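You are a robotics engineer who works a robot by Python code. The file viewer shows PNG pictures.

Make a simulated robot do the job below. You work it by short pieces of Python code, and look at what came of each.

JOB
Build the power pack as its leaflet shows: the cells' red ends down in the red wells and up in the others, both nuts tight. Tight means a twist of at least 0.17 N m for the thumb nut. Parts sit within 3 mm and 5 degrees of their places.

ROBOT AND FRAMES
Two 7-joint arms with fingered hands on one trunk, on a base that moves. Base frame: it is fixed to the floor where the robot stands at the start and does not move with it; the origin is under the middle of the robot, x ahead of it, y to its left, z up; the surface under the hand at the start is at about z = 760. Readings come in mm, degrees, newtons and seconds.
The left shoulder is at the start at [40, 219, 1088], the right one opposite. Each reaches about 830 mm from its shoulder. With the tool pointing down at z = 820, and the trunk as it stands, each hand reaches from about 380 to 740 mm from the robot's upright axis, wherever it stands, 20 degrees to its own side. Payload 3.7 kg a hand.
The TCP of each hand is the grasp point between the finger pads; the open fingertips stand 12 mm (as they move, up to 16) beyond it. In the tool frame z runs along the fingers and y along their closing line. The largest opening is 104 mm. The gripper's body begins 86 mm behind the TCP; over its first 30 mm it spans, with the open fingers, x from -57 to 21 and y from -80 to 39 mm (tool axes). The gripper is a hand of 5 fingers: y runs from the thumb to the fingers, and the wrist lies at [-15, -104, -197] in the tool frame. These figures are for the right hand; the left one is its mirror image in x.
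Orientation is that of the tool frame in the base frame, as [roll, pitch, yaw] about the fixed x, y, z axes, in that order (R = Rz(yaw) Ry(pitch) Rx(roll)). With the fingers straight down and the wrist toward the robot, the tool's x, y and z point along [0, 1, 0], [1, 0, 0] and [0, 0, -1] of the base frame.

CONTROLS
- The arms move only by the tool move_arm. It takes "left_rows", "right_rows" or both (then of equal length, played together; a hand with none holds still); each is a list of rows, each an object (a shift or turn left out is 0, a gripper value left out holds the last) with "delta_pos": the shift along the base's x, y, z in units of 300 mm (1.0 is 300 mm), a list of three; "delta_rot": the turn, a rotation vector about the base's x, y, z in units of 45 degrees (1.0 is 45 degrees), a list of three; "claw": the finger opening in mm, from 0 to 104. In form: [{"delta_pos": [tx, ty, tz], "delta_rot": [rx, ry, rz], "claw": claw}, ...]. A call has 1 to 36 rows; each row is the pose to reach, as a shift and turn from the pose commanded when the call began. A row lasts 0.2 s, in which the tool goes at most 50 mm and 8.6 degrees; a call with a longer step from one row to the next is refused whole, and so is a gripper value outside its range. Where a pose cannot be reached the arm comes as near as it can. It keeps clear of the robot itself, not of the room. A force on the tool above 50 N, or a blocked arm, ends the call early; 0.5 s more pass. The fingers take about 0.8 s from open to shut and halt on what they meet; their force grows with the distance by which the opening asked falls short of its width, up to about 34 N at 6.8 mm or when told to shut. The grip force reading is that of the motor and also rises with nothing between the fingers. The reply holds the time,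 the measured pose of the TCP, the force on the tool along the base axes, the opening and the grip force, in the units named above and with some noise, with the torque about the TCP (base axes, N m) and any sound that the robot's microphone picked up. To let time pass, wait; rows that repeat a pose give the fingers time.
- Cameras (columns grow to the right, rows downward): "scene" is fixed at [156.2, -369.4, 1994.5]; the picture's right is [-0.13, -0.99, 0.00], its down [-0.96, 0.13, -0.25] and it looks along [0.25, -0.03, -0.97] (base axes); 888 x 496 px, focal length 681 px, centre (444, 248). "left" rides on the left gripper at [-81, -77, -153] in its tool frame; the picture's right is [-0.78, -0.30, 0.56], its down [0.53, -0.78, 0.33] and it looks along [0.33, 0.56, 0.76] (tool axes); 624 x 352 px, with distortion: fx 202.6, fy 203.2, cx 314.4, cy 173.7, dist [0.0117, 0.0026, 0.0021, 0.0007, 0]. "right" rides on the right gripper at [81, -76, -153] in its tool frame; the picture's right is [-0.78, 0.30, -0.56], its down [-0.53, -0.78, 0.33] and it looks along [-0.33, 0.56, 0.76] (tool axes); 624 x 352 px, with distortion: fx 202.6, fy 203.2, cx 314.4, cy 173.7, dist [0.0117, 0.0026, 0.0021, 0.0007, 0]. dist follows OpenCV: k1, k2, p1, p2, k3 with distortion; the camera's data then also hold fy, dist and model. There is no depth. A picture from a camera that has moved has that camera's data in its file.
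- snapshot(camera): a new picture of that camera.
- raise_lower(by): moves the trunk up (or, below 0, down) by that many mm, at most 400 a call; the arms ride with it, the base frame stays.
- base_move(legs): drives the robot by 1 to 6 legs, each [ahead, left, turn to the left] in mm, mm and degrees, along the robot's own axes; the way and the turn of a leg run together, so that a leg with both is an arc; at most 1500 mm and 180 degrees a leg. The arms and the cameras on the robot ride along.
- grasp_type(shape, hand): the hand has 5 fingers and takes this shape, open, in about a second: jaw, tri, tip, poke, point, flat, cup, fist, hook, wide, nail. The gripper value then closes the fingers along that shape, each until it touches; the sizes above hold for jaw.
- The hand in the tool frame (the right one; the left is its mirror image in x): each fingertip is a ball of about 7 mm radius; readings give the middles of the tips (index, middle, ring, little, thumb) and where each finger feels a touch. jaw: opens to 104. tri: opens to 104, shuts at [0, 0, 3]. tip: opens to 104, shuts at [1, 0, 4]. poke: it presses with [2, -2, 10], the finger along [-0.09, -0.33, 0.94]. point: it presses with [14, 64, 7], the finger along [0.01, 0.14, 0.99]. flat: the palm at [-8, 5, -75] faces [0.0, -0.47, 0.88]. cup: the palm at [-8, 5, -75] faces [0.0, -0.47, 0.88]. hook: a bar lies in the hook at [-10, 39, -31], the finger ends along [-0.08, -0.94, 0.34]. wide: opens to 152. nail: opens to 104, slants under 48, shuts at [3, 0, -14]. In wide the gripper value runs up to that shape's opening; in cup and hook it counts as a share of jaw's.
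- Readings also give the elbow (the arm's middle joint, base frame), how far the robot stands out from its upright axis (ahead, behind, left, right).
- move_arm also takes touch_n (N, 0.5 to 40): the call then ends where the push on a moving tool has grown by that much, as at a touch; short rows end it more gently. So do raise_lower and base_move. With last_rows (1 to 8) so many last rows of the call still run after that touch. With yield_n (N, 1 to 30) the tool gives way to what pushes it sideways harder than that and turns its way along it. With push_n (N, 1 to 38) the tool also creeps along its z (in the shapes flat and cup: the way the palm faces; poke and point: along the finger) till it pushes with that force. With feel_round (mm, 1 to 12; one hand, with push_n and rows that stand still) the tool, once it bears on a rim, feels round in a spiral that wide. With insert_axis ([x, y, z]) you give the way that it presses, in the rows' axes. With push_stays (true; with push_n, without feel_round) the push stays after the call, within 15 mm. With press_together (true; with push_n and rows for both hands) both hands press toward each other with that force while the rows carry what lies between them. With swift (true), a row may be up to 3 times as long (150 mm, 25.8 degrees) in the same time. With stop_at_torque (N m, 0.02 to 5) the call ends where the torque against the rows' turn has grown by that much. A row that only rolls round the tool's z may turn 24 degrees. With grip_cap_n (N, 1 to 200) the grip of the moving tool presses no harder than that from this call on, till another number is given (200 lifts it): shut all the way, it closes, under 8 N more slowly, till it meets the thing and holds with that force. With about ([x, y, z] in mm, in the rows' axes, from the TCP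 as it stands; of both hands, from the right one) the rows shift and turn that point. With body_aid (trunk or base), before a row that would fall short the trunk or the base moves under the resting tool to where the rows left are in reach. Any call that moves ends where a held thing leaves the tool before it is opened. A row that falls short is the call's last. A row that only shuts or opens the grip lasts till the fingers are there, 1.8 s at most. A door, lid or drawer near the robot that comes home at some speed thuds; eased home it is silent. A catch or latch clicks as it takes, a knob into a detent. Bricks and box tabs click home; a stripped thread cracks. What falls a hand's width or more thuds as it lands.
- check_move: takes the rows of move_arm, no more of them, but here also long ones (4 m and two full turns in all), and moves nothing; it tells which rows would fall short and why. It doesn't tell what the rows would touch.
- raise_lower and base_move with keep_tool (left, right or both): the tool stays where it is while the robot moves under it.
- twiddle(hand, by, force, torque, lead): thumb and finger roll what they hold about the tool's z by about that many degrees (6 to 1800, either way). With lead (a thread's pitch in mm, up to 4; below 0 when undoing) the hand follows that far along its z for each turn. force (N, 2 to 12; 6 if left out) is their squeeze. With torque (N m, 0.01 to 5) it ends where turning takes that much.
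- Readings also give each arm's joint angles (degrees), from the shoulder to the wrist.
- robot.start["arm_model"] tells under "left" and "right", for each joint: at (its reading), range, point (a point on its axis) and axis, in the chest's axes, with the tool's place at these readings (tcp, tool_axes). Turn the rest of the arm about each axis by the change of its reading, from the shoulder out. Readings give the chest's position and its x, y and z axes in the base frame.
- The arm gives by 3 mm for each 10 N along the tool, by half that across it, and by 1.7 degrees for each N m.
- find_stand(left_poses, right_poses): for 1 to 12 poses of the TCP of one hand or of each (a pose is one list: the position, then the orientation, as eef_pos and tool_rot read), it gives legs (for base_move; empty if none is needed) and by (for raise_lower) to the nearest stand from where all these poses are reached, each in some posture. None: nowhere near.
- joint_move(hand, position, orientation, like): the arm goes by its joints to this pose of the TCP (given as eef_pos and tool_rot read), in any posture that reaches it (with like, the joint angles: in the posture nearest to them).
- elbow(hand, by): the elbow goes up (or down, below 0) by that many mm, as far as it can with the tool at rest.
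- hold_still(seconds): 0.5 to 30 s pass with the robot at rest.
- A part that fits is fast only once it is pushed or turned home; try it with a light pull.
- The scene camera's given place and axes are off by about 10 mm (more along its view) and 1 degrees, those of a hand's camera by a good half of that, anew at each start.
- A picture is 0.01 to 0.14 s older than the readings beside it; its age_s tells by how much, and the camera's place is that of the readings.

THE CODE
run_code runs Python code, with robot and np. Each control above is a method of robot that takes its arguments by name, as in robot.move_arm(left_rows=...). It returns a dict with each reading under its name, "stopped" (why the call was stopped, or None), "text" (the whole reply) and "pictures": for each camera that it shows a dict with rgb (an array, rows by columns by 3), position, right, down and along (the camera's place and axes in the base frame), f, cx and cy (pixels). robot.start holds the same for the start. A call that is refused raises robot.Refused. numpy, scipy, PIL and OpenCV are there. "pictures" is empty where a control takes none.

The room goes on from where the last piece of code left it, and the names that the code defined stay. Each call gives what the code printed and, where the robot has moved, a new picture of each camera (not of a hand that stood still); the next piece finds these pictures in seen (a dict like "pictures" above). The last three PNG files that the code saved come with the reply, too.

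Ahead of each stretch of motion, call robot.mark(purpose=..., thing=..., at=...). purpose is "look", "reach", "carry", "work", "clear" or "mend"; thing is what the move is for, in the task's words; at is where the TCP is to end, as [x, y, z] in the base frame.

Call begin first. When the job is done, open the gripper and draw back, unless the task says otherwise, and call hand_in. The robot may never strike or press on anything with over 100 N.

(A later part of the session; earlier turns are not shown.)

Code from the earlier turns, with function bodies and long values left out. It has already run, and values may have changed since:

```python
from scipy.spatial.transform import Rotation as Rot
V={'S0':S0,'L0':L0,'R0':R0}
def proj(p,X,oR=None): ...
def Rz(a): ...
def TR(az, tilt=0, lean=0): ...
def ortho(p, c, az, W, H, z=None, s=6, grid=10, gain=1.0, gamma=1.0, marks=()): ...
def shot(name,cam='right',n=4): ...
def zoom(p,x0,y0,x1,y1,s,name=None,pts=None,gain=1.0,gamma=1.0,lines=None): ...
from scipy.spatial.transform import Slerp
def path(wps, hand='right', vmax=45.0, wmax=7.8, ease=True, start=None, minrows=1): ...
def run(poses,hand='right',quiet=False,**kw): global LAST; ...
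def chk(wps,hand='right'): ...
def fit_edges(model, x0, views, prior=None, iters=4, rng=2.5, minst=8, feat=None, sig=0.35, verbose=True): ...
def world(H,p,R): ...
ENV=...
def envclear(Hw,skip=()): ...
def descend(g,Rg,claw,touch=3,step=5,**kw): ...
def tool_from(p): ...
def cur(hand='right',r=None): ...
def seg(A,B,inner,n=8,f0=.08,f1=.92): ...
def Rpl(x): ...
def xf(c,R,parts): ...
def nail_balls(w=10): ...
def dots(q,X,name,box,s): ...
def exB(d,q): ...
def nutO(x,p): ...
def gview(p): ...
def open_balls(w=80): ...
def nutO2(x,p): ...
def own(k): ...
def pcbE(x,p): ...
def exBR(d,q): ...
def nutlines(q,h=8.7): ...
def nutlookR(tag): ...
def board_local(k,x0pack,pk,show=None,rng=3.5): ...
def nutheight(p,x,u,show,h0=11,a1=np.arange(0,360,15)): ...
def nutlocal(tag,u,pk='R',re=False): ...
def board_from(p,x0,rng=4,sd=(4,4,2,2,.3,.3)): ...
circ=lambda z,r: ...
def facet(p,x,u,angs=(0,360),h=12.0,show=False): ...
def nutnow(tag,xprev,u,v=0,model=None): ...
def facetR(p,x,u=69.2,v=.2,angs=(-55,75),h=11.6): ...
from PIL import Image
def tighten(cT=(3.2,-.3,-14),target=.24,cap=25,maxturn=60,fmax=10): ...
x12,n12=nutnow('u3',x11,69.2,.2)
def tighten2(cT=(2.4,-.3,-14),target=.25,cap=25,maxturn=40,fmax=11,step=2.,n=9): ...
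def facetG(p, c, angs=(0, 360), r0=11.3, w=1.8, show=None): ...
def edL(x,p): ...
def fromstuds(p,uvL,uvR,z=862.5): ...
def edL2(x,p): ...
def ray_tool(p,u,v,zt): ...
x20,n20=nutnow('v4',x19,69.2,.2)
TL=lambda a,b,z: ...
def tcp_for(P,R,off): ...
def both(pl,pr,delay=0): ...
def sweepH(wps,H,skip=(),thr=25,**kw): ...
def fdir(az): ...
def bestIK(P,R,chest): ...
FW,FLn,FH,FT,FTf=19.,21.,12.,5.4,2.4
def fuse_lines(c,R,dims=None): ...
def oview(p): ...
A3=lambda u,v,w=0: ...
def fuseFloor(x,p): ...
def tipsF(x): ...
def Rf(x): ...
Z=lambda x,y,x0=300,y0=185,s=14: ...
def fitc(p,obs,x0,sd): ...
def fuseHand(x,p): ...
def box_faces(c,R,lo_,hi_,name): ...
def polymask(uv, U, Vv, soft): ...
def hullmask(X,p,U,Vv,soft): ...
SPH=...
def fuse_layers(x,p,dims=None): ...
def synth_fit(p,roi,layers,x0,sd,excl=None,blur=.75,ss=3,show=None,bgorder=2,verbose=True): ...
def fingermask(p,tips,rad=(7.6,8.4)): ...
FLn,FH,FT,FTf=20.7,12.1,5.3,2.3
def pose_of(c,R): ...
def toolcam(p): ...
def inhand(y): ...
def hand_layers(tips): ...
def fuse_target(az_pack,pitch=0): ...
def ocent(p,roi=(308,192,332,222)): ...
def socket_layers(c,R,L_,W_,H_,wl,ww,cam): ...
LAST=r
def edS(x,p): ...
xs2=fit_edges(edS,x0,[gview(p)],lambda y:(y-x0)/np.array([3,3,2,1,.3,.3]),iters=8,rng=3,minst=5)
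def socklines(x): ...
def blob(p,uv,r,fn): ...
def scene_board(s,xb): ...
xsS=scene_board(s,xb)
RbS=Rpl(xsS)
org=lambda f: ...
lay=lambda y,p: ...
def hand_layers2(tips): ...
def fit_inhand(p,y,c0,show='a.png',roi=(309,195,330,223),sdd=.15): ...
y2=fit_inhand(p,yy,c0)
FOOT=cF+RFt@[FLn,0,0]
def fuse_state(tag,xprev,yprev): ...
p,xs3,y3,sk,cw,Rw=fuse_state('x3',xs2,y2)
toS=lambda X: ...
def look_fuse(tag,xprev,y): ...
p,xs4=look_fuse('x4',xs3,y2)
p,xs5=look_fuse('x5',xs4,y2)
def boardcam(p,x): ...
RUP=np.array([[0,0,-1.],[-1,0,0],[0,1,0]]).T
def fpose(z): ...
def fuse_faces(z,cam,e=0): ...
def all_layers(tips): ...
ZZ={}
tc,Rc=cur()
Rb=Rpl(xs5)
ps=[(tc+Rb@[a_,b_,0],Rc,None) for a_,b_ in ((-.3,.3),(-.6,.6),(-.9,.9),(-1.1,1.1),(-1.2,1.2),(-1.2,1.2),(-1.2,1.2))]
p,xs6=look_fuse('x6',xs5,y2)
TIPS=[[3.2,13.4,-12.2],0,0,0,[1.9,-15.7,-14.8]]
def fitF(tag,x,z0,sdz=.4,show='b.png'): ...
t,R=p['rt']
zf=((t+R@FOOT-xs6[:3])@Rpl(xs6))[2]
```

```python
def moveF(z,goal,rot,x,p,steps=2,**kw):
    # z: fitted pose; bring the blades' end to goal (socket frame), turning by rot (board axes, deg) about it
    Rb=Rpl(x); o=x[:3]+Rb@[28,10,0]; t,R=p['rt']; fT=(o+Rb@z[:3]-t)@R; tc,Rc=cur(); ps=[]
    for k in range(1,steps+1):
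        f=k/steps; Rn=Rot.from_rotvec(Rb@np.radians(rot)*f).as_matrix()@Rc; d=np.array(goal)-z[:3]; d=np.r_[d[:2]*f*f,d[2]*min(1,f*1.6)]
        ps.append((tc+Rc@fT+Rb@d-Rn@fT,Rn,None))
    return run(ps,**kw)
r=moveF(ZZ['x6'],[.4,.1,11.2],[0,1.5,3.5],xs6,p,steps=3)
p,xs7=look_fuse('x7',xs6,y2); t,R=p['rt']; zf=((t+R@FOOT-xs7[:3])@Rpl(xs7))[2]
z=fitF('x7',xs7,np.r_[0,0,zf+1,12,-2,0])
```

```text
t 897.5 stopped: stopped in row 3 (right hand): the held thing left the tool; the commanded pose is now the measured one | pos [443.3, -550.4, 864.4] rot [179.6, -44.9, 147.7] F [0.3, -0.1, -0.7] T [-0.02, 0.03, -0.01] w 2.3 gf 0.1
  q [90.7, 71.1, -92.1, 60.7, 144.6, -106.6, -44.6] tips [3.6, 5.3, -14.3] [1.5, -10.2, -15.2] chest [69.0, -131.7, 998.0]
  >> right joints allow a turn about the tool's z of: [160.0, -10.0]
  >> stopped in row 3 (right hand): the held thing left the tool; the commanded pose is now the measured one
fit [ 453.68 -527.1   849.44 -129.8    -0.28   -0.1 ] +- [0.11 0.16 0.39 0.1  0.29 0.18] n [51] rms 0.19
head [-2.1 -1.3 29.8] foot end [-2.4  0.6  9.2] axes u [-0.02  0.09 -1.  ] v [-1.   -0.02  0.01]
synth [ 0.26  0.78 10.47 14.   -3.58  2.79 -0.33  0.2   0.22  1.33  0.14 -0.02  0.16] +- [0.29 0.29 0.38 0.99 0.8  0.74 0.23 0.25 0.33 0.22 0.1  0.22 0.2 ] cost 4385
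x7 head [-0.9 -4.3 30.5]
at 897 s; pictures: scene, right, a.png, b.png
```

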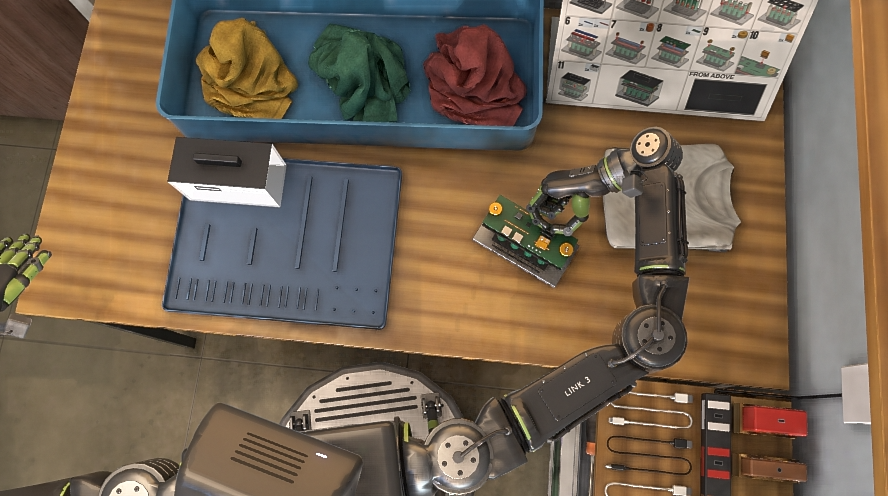

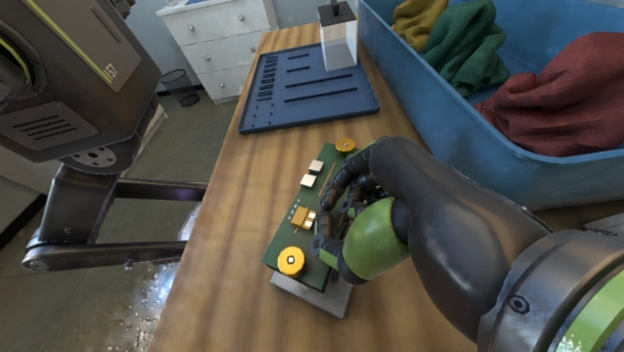

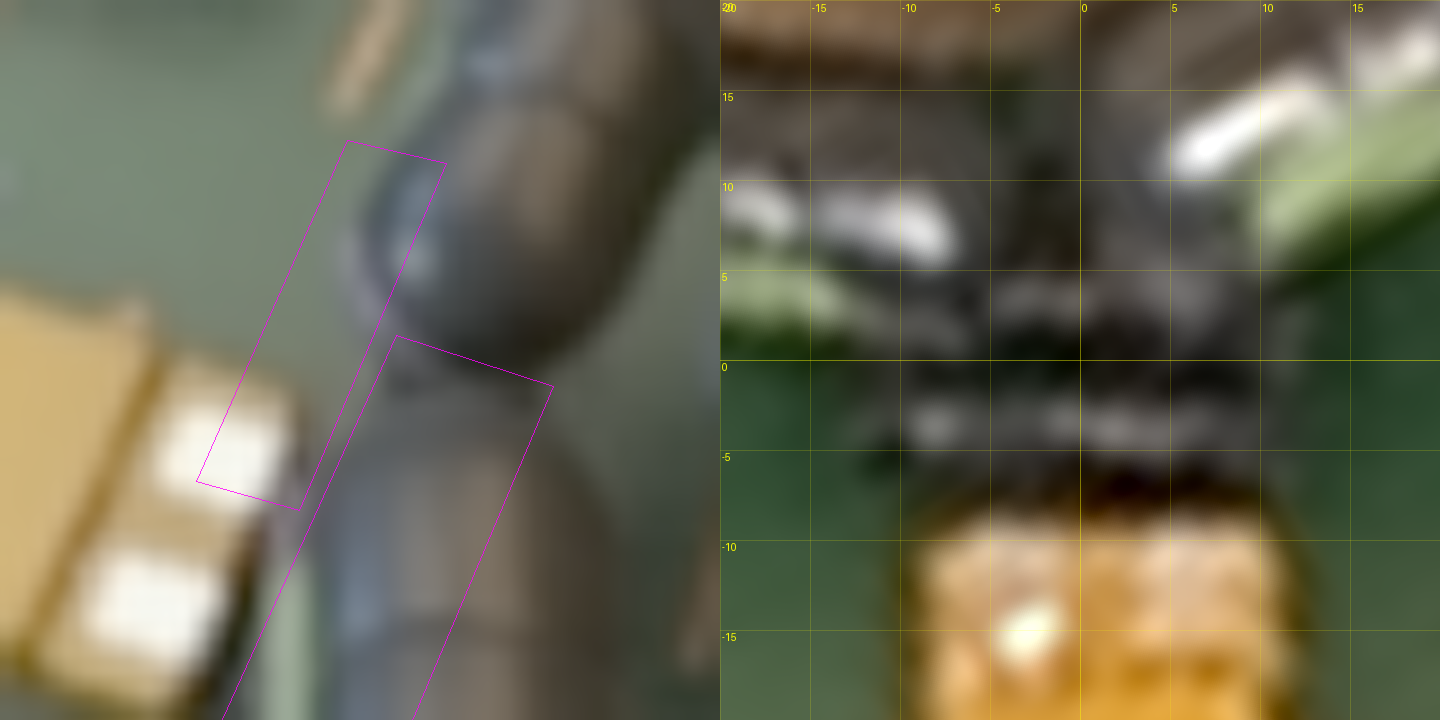

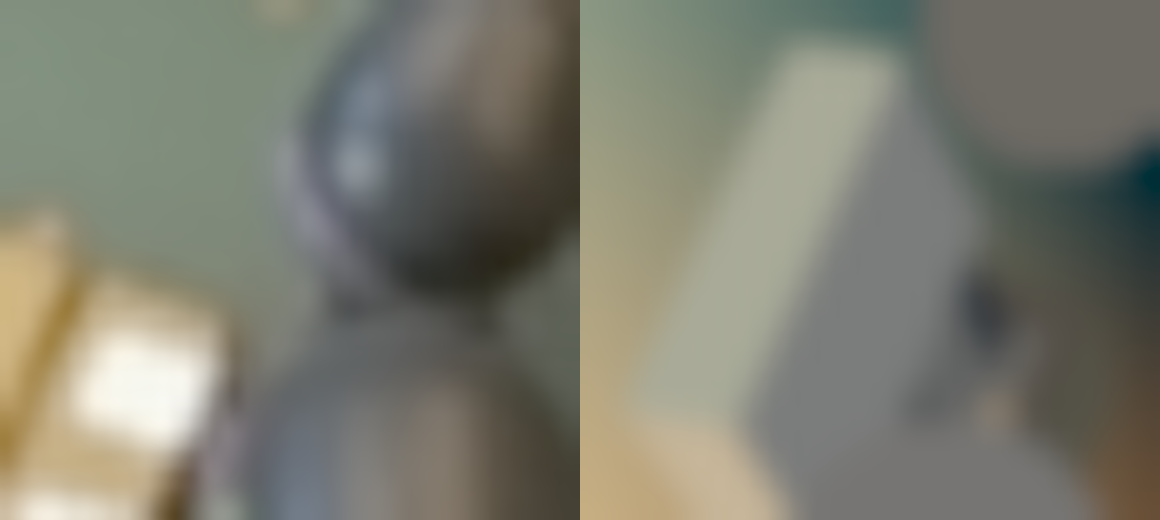

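```python
p=V['Rx7']; q=boardcam(p,xs7)
xF=synth_fit(q,(288,201,318,235),fuse_layers,[1,-26,2.65,90,0,0],[2,2,.3,5,2,1.5],show='a.png')
print('head end (a,b) on board',xF[:2]+[28,10])
s=V['Sx7']; ortho(s,xsS[:3]+RbS@[20,-5,4],xsS[3]+90,130,80,s=9,grid=10,gamma=.8).save('b.png')
ortho(V['Rv4'],x20[:3]+Rpl(x20)@[20,-5,0],x20[3]+90,130,80,s=9,grid=10,gamma=.7).save('c.png')
```

```text
synth [  1.18 -25.86   2.71  91.43   0.32  -0.41] +- [0.1  0.14 0.23 0.41 1.1  0.92] cost 6528
head end (a,b) on board [ 29.18 -15.86]
at 897 s; pictures: a.png, b.png, c.png
```

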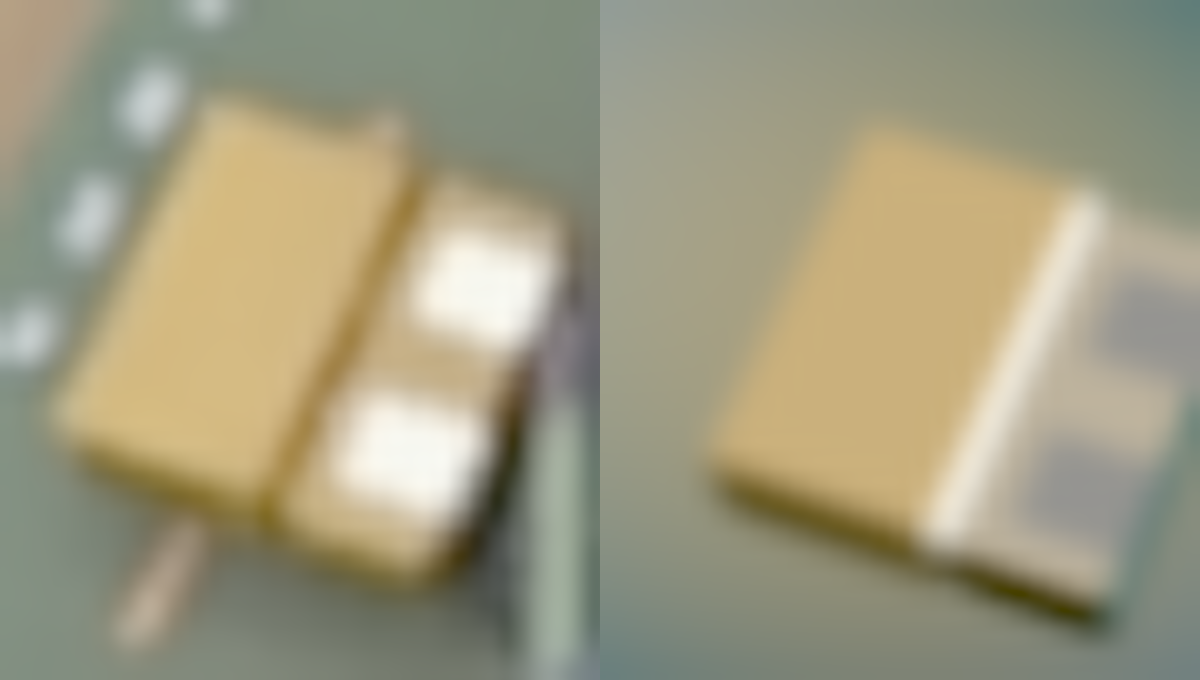

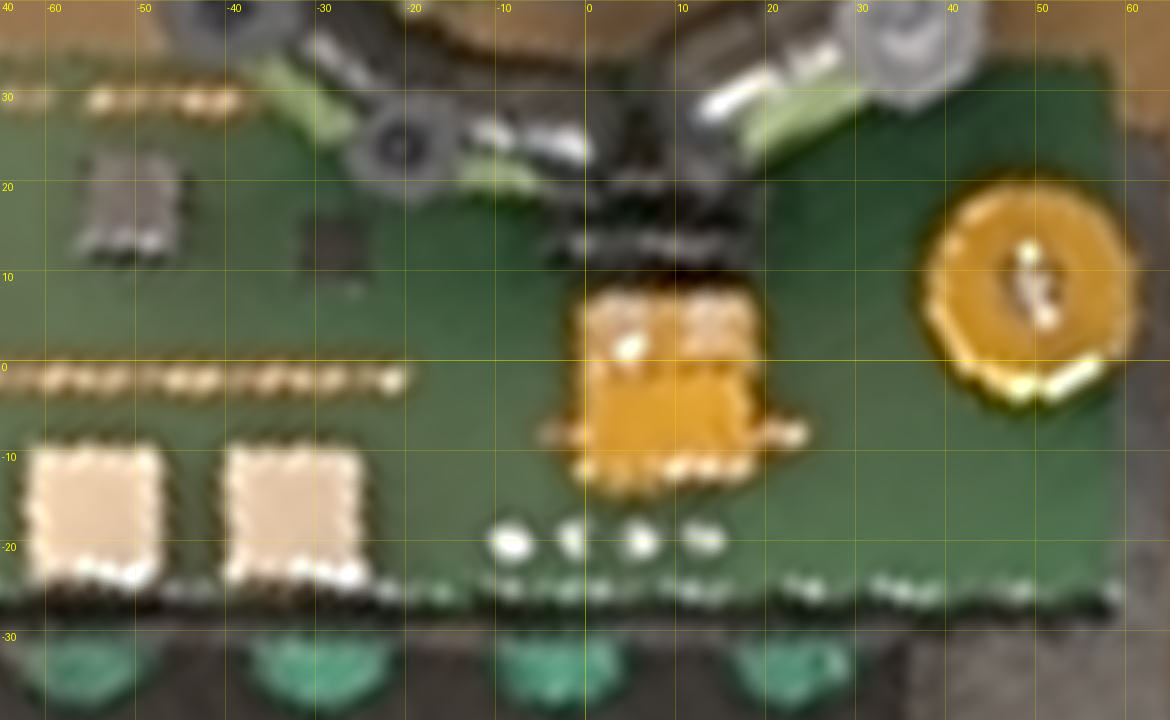

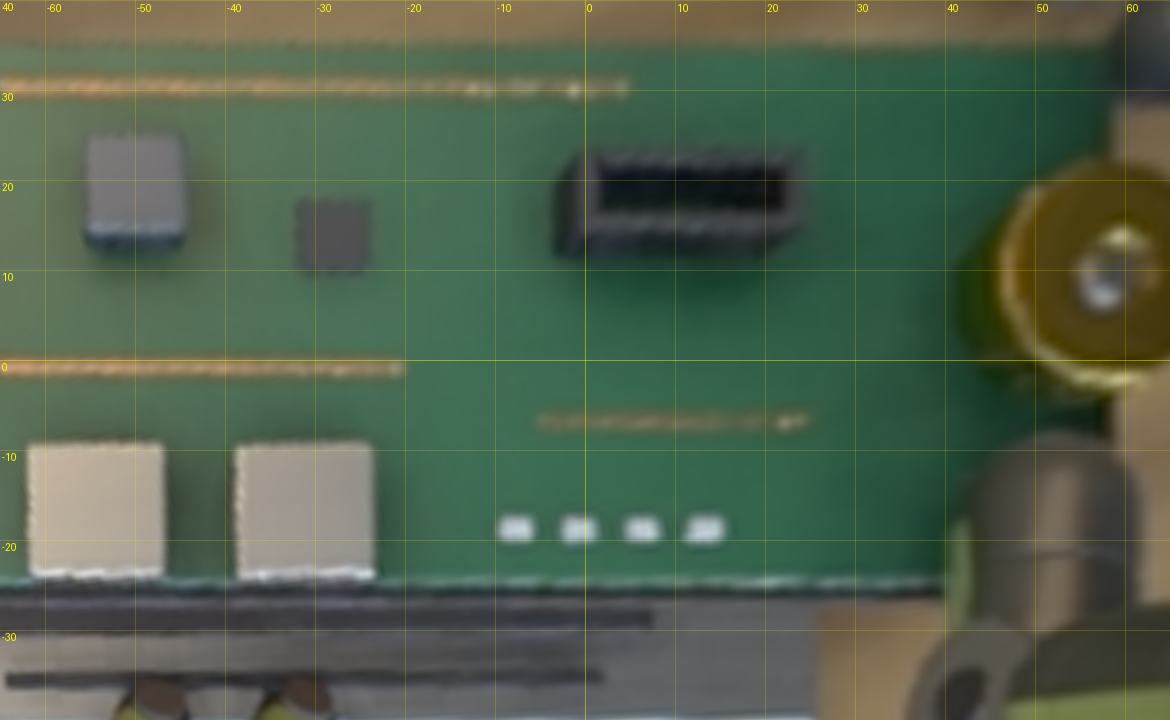

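```python
p=shot('Rx7','right',24); p['rt']=tool_from(p); xs7=fit_edges(edS,xs7,[gview(p)],lambda y:(y-xs7)/np.array([3,3,2,1,.3,.3]),iters=6,rng=3,minst=5); q=boardcam(p,xs7)
ex=lambda U,Vv:((U-296)*1.+(Vv-212)*.42<-3.2)*1.+((U-316)+(Vv-222)*.25>-.3)*1.
def layD(x,q): return fuse_layers(np.r_[x[0],x[1],x[5]/2,x[2],x[3],0],q,(x[7],x[4],x[8],x[5],x[6]))
for tf in (2.4,4):
    xD=synth_fit(q,(288,201,318,235),layD,[.7,-28.7,91,0,20.7,5.5,tf,19,12],[1.5,1.5,4,1,1,1,1.5,.4,1],excl=ex,show='a.png')
zoom(p,285,198,325,238,22,'b.png',gamma=.5)
```

```text
fit [ 453.69 -527.1   849.41 -129.79   -0.37   -0.14] +- [0.11 0.15 0.39 0.1  0.29 0.17] n [51] rms 0.18
synth [  2.17 -27.65  91.92   0.11  19.64   8.78   6.2   18.3   11.45] +- [0.07 0.1  0.2  0.63 0.09 0.19 0.36 0.08 0.09] cost 1483
synth [  1.84 -28.06  91.81   1.09  19.73   8.01   5.96  18.41  11.46] +- [0.06 0.08 0.18 0.59 0.09 0.16 0.36 0.08 0.08] cost 1430
at 897 s; pictures: a.png, b.png
```

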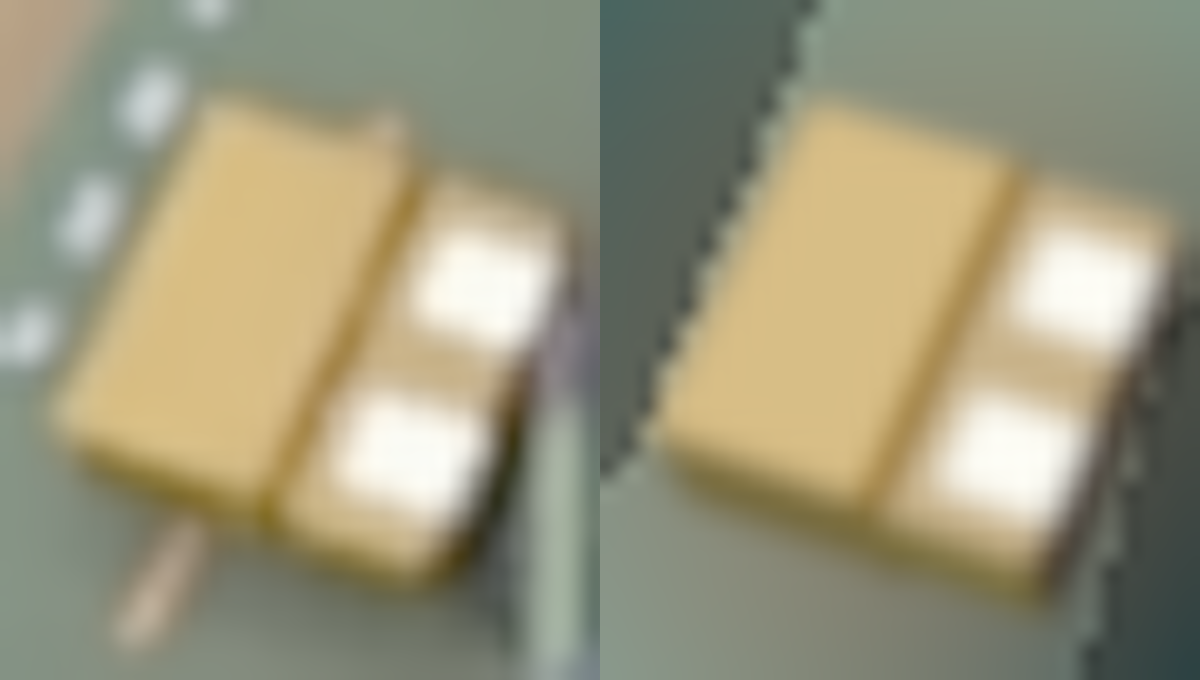

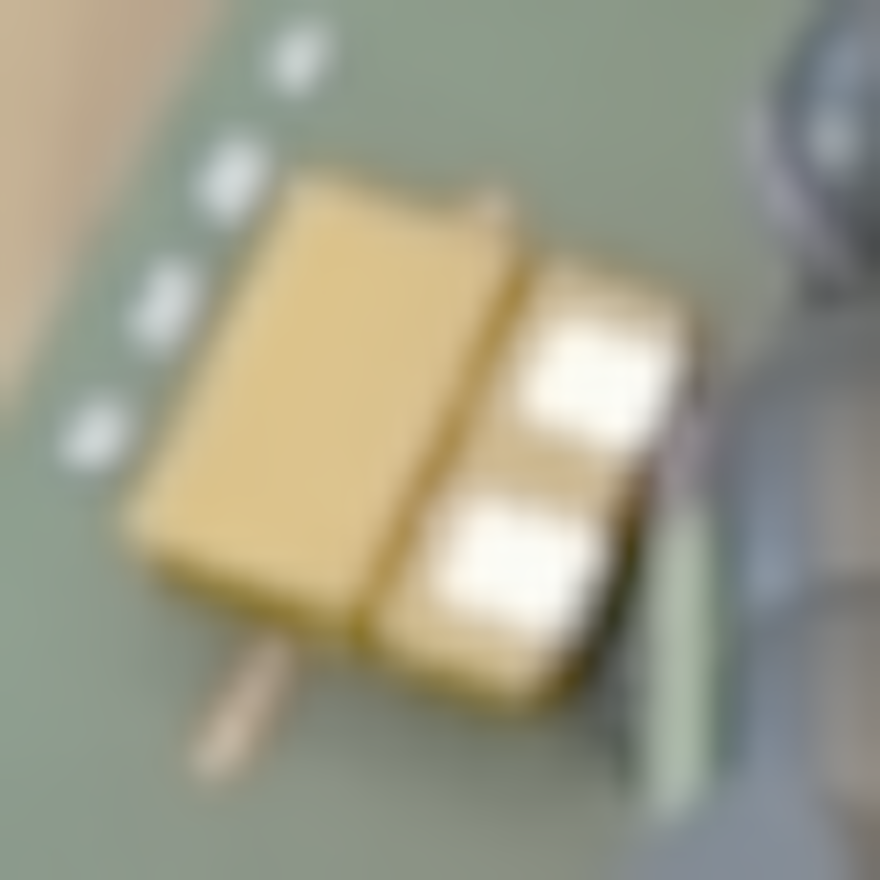

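```python
def layBox(x):
    Rb=Rpl(x)
    def L(y,p):
        cam=np.array(p['position']); return [(P,n) for P,nr,n in box_faces(x[:3],Rb,[y[0],y[2],0],[y[1],y[3],y[4]],'u') if (cam-P.mean(0))@nr>0]
    return L
for k,x in [('Rx7',xs7),('Rx2',xs2),('Ru3',x12)]:
  for y0_ in ([-18,-4,-30,-15,5],)+(([-36,-25,7,18,5],) if k=='Ru3' else ()):
    p_=V[k]; uv=proj(p_,x[:3]+np.array([[a,b,z] for a in y0_[:2] for b in y0_[2:4] for z in (0,7)])@Rpl(x).T); roi=(int(uv[:,0].min())-1,int(uv[:,1].min())-1,int(uv[:,0].max())+3,min(int(uv[:,1].max())+3,351))
    print(k,end=' '); synth_fit(p_,roi,layBox(x),y0_,[1,1,1,1,2])
xB=xs7.copy(); xB[4:]=0; RB=Rpl(xB); BP=lambda a,b,z=0:xB[:3]+RB@[a,b,z]; BAZ=xB[3]+90; ZB=xB[2]
for k in list(ENV):
    if k[0] in 'FN' and len(k)==2 or k.startswith(('stud','tube')): ENV.pop(k)
ENV.update(socket=('b',BP(28,10),BAZ,12,4.5,ZB+9),nutR=('c',BP(69.2,0),11.6,ZB+12),nutL=('c',BP(-70.6,0),11.6,ZB+12),pcb=('b',BP(0,0),BAZ,79,30,ZB),usb1=('b',BP(-11,-22.5),BAZ,7.2,7.5,ZB+6),usb2=('b',BP(-35,-22.5),BAZ,7.2,7.5,ZB+6),ind=('b',BP(-30,13),BAZ,5.5,5.5,ZB+6))
FT,FTf=5.5,3.8
xD=synth_fit(q,(288,201,318,235),lambda x,q:fuse_layers(np.r_[x[0],x[1],FT/2,x[2],x[3],0],q),[1,-28.7,91.8,0],[1.5,1.5,4,.5],excl=ex); FH0=xD[:2]+[28,10]; FYAW=xD[2]; print(FH0,FYAW)
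PB=np.array([2.6,-1.2,-14.2]); ud=np.array([np.cos(np.radians(FYAW)),np.sin(np.radians(FYAW))])
for dy in (0,-8,-15,-22):
  for tau in (0,15,30):
    o=[]
    for u in (4.5,6.5):
        R_=TR(BAZ+FYAW+dy,tau); P=BP(*(FH0+u*ud),7.6); c=envclear(world(nail_balls(26),tcp_for(P,R_,PB),R_),skip=('pcb','plate')); o.append({k:round(float(v),1) for k,v in c.items() if v<6})
    print(dy,tau,o)
```

```text
Rx7 synth [-17.01  -2.83 -28.59 -14.63  10.66] +- [0.12 0.1  0.1  0.08 0.16] cost 1355
Rx2 synth [-17.26  -3.   -28.65 -14.73  10.83] +- [0.16 0.13 0.11 0.08 0.22] cost 1211
Ru3 synth [-18.69  -6.35 -28.97 -14.59   9.63] +- [0.03 0.06 0.08 0.04 0.13] cost 6380
Ru3 synth [-35.62 -25.63   7.06  17.69   7.85] +- [0.13 0.15 0.22 0.1  1.26] cost 1203
synth [  1.17 -29.38  91.82  -0.92] +- [0.05 0.05 0.17 0.35] cost 1633
[ 29.17 -19.38] 91.81801480018645
0 0 [{'nutR': -4.7, 'usb1': 0.4}, {'nutR': -5.8, 'usb1': 0.5}]
0 15 [{'nutR': -3.4, 'usb1': 0.2}, {'nutR': -5.0, 'usb1': 0.1}]
0 30 [{'nutR': -2.1, 'usb1': -0.4}, {'nutR': -4.0, 'usb1': -0.5}]
-8 0 [{'nutR': -0.4, 'usb1': 1.0}, {'nutR': -2.1, 'usb1': 1.9}]
-8 15 [{'nutR': 1.3, 'usb1': 0.3}, {'nutR': -0.6, 'usb1': 1.0}]
-8 30 [{'nutR': 2.7, 'usb1': -0.5}, {'nutR': 0.8, 'usb1': -0.1}]
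-15 0 [{'nutR': 3.9, 'usb1': 3.0}, {'nutR': 2.0, 'usb1': 4.3}]
-15 15 [{'nutR': 5.5, 'usb1': 2.0}, {'nutR': 3.7, 'usb1': 3.3}]
-15 30 [{'usb1': 0.7}, {'nutR': 5.0, 'usb1': 1.9}]
-22 0 [{'usb1': 5.7}, {}]
-22 15 [{'usb1': 4.7}, {}]
-22 30 [{'usb1': 3.4}, {'usb1': 4.9}]
at 897 s; pictures: none, as the robot has not moved
```

```python
for k in ('usb1','usb2'): ENV[k]=ENV[k][:5]+(ZB+9,)
R1=TR(BAZ+FYAW-18,0); P1=BP(*(FH0+6.6*ud),7.6); g1=tcp_for(P1,R1,PB)
print({k:round(float(v),1) for k,v in envclear(world(nail_balls(27),g1,R1),skip=('pcb','plate')).items() if v<9})
t,R=cur(); sl=Slerp([0,1],Rot.from_matrix([R,R1])); pb=t+R@PB
wps=[(tcp_for(pb+(P1-pb)*[.4,.4,0]+[0,0,7],sl(.45).as_matrix(),PB),sl(.45).as_matrix(),27),(g1+[0,0,14],R1,27)]
sweepH(wps,nail_balls(27)); chk(wps+[(g1,R1,27)])
robot.mark(purpose='mend',thing='fuse',at=g1.round(0).tolist())
r=run(path(wps,vmax=12,wmax=6))
p=shot('Ry0','right',10); p['rt']=tool_from(p); s=shot('Sy0','scene',4)
Image.fromarray(p['rgb']).resize((1248,704),Image.BICUBIC).save('b.png'); zoom(p,285,180,355,250,12,'a.png',gamma=.6)
```

```text
{'socket': 8.6, 'nutR': 3.8, 'usb1': 4.4}
clear {'pcb': (14.4, 1.0), 'socket': (12.5, 0.04), 'nutR': (10.5, 1.0), 'ind': (23.8, 0.04), 'usb1': (12.3, 1.0), 'plate': (20.8, 1.0)}
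every row is in reach
t 900.6 stopped: None | pos [426.9, -542.5, 856.8] rot [179.7, 0.1, 124.0] F [0.4, -0.3, -1.3] T [-0.03, 0.0, 0.02] w 26.6 gf 0.1
  q [97.0, 100.9, -84.8, 115.3, 106.7, -66.4, -21.0] tips [1.9, 20.3, -12.7] [2.5, -21.8, -14.5] chest [69.0, -131.3, 997.7]
  >> right joints allow a turn about the tool's z of: [100.0, -160.0]
at 901 s; pictures: scene, right, b.png, a.png
```

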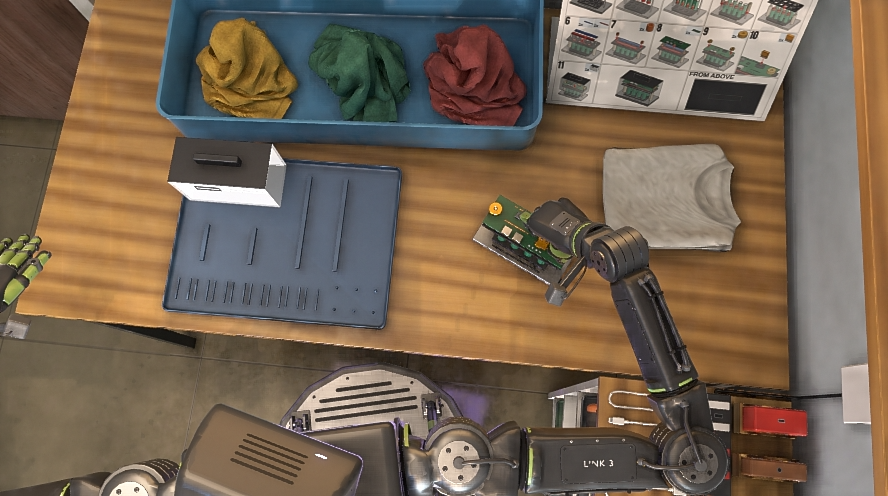

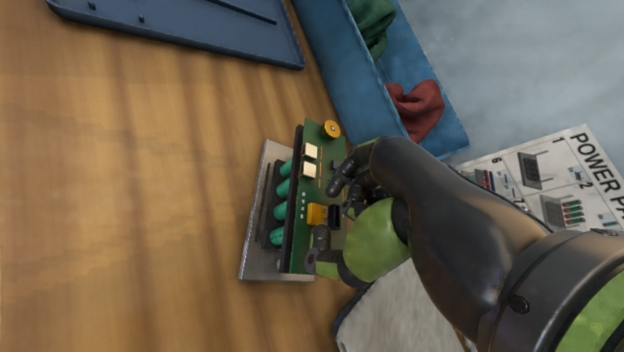

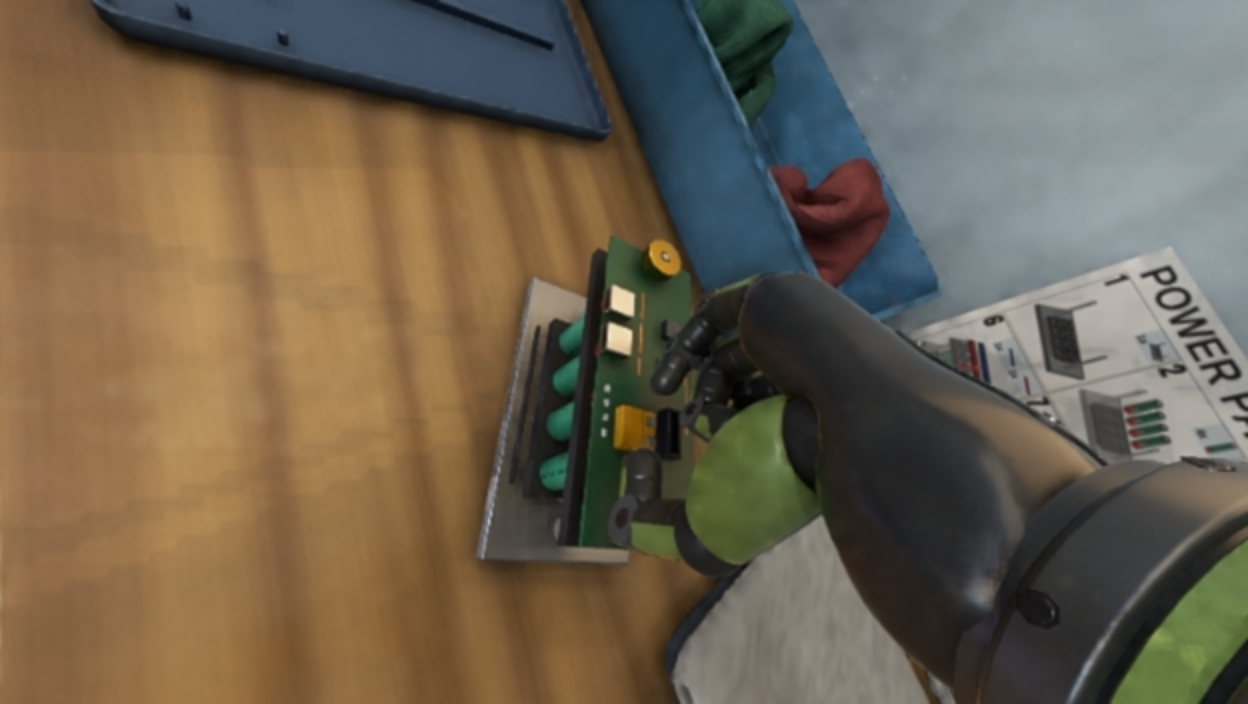

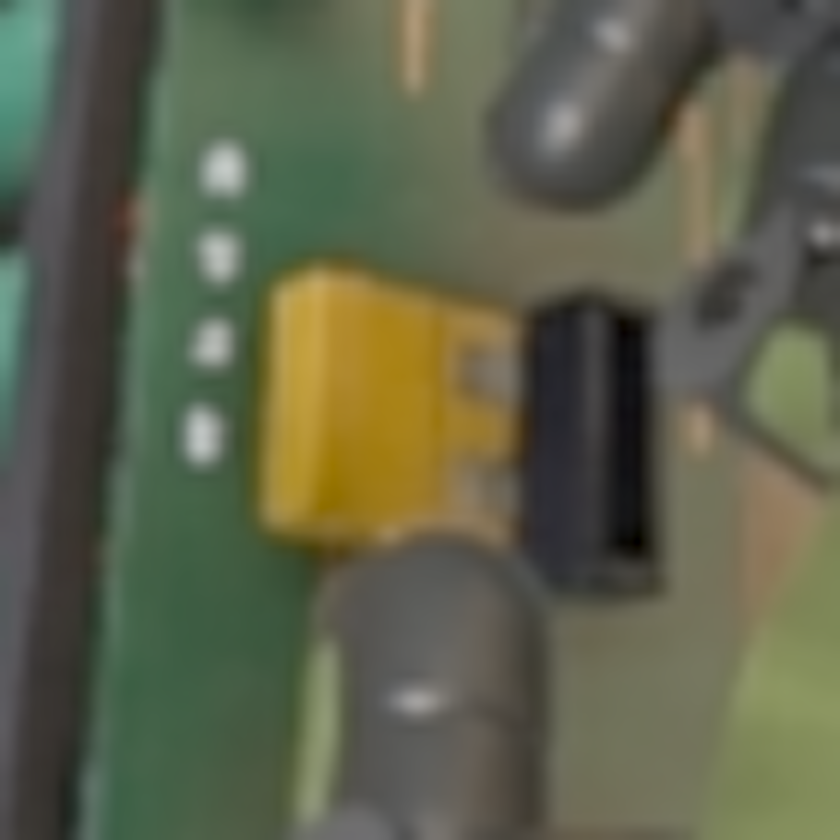

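```python
def edV(x,p):
    c=np.array(x[:3]);R=Rpl(x);L,W=79,30;A=A3
    return xf(c,R,[seg(A(-L,-W,-1.6),A(-48,-W,-1.6),A(0,4),7),seg(A(2,-W,-1.6),A(L,-W,-1.6),A(0,4),16),seg(A(L,-W,-1),A(L,-18,-1),A(-4,0),5),seg(A(-L,-W),A(-L,-16),A(4,0),5),seg(A(-L,W),A(-50,W),A(0,-4),7),seg(A(24,W),A(36,W),A(0,-4),3)])
def boardfit(p,x0,model,rng=4): x0=np.array(x0); return fit_edges(model,x0,[gview(p)],lambda y:(y-x0)/np.array([3,3,2,1,.3,.3]),iters=9,rng=rng,minst=5)
xy0=boardfit(p,xB,edV); dots(p,edV(xy0,p)[0],'b.png',(275,110,365,285),5)
q=boardcam(p,xy0)
def layFS(z,q):
    cam=np.array(q['position']); return socket_layers(np.array([z[3],z[4],0]),np.eye(3),24,9,9,2,2,cam)+fuse_layers(np.r_[z[0],z[1],z[5]/2,z[2],0,0],q,(FW,FLn,FH,z[5],z[6]))
exT=lambda U,Vv:np.clip(fingermask(p,LAST['right_fingertips'])(U,Vv)+(U>340)+(U<305.2),0,1)
zz=synth_fit(q,(303,199,343,233),layFS,[1.2,-29.4,91.8,0,0,5.5,3.8],[1.5,1.5,2,1.5,1.5,1,.05],excl=exT,show='a.png')
def tips_board(q,dx=-1.3):
    t,R=q['rt']; return [t+R@(np.array(LAST['right_fingertips'][i])+[dx,0,0]) for i in (0,4)]
Rfu=Rz(zz[2]); print([((T_-np.r_[zz[:2],0])@Rfu).round(1) for T_ in tips_board(q)])
```

```text
fit [ 453.59 -527.05  850.79 -129.51   -0.09   -0.04] +- [0.24 0.14 0.39 0.18 0.21 0.26] n [43] rms 0.22
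synth [  1.26 -28.    90.93   0.54   0.18   4.6    3.79] +- [0.1  0.07 0.34 0.12 0.1  0.22 0.05] cost 1566
[array([13.8, 19.4, 18.8]), array([  0.7, -20.7,  20.5])]
at 901 s; pictures: b.png, a.png
```

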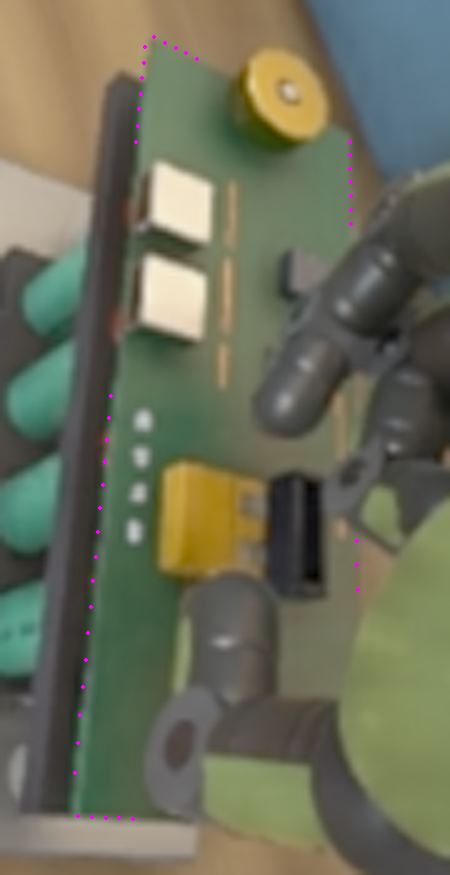

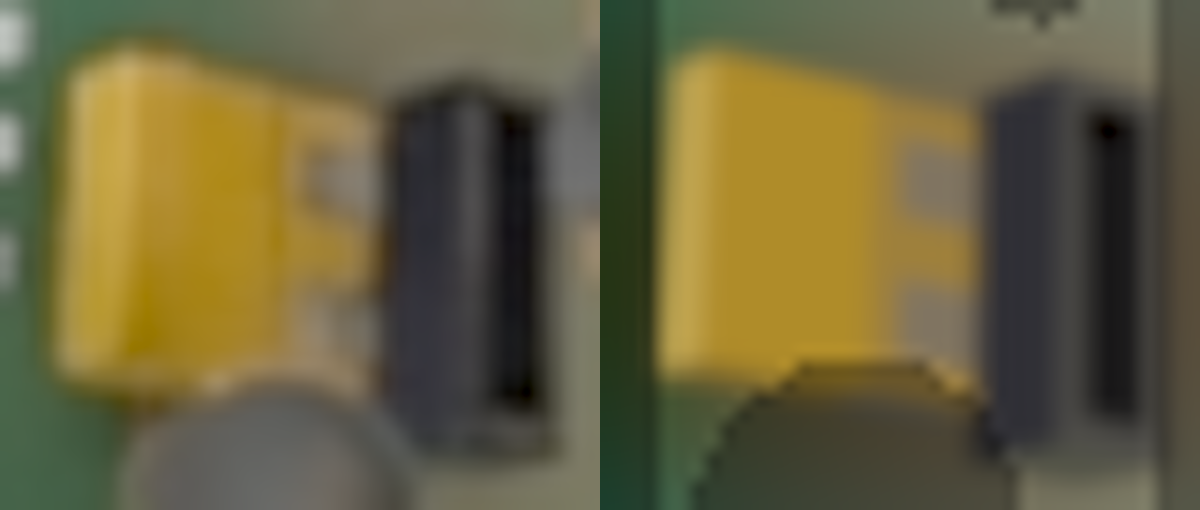

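```python
t,R=cur(); Rb=Rpl(xy0); pbw=t+R@PB; Rn=Rz(1.5)@R
g=tcp_for(pbw+Rb@Rfu@[-.2,2.0,-15.0],Rn,PB)
r=descend(g,Rn,27,touch=1.5,step=2.8)
p=shot('Ry1','right',8); p['rt']=tool_from(p); xy1=boardfit(p,xy0,edV); q=boardcam(p,xy1)
print([((T_-np.r_[zz[:2],0])@Rfu).round(1) for T_ in tips_board(q)])
zoom(p,295,185,350,240,15,'a.png',gamma=.6)
```

```text
t 902.1 stopped: None | pos [428.9, -540.3, 842.6] rot [179.7, 0.2, 125.3] F [0.6, -0.8, 2.2] T [0.02, -0.04, -0.04] w 27.0 gf 0.0
  q [95.6, 100.8, -86.5, 115.4, 106.7, -63.8, -23.0] tips [2.5, 21.2, -13.8] [2.5, -21.8, -14.5] chest [69.0, -131.1, 997.8]
  >> right joints allow a turn about the tool's z of: [110.0, -160.0]
fit [ 453.66 -526.03  848.68 -129.83   -0.42   -0.05] +- [0.25 0.15 0.42 0.18 0.23 0.27] n [41] rms 0.29
[array([12.5, 23.6,  7.1]), array([  0.8, -17.8,   7.4])]
at 902 s; pictures: scene, right, a.png
```

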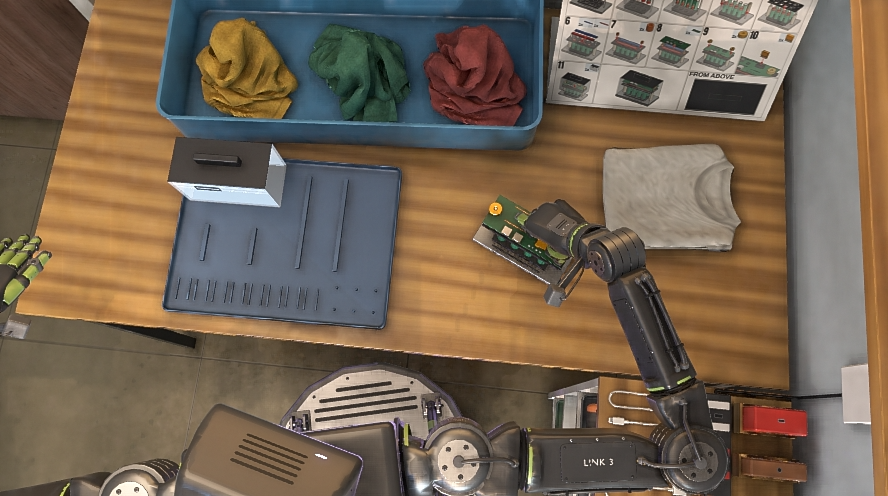

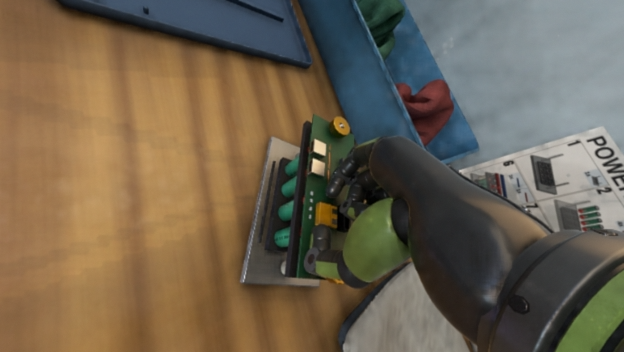

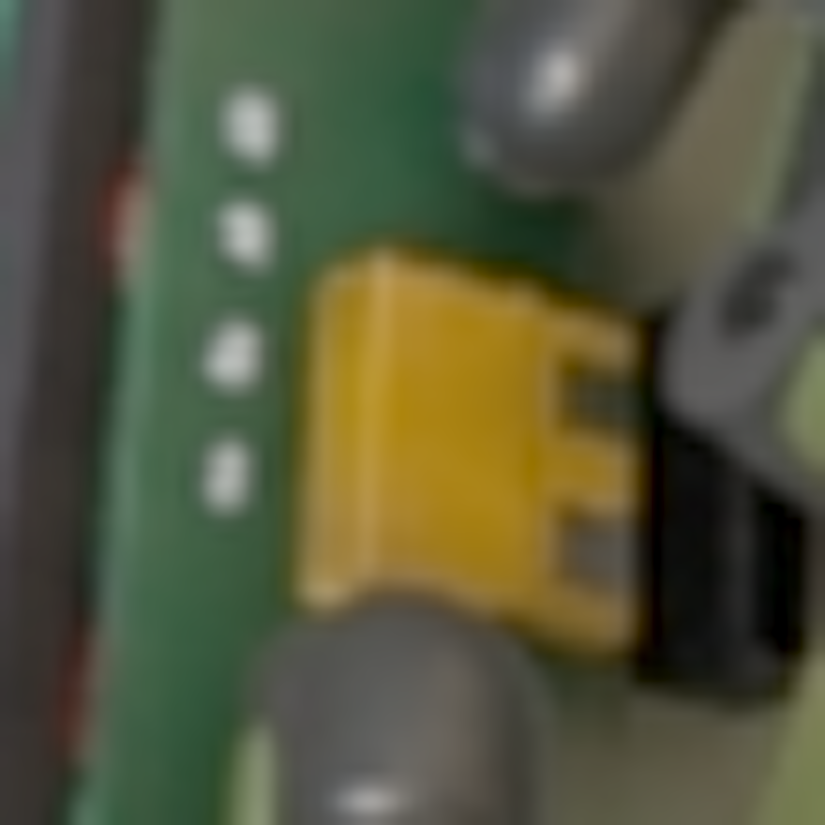

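```python
t,R=cur(); r=run([(t,R,0)],grip_cap_n=5,push_n=2)
p=shot('Ry2','right',10); p['rt']=tool_from(p); xy2=boardfit(p,xy1,edV); q=boardcam(p,xy2)
exT=lambda U,Vv:np.clip(hullmask(q['rt'][0]+np.vstack([np.array(LAST['right_fingertips'][4])+[-1.3,1,0]+SPH*8.2,np.array(LAST['right_fingertips'][4])+[-1.3,-24,-9]+SPH*9])@q['rt'][1].T,q,U,Vv,.3)+(U>337)+(Vv<201),0,1)
z2=synth_fit(q,(311,197,340,232),lambda z,q:layFS(np.r_[z[:5],5.3,3.8],q),[-2,-28,82,0,0],[2,2,6,.5,.5],excl=exT,show='b.png')
Rfu=Rz(z2[2]); print([((T_-np.r_[z2[:2],0])@Rfu).round(1) for T_ in tips_board(q)])
zoom(p,295,185,350,240,15,'a.png',gamma=.6)
```

```text
t 902.8 stopped: None | pos [428.7, -540.4, 842.7] rot [179.7, 0.2, 125.3] F [1.9, -1.3, 4.1] T [0.1, -0.09, -0.06] w 17.0 gf 0.1
  q [95.6, 100.9, -86.5, 115.4, 106.7, -63.8, -23.0] tips [2.9, 14.7, -13.7] [1.4, -16.2, -15.1] chest [69.0, -131.1, 997.7]
  >> right joints allow a turn about the tool's z of: [170.0, -160.0]
fit [ 453.64 -526.13  848.87 -129.86   -0.52   -0.07] +- [0.25 0.15 0.42 0.18 0.22 0.27] n [40] rms 0.25
synth [ -2.95 -28.53  77.73  -0.28  -0.39] +- [0.15 0.09 0.56 0.38 0.37] cost 1269
[array([ 7.5, 15.2,  6.7]), array([  7.6, -15.7,   7.9])]
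at 903 s; pictures: scene, right, b.png, a.png
```

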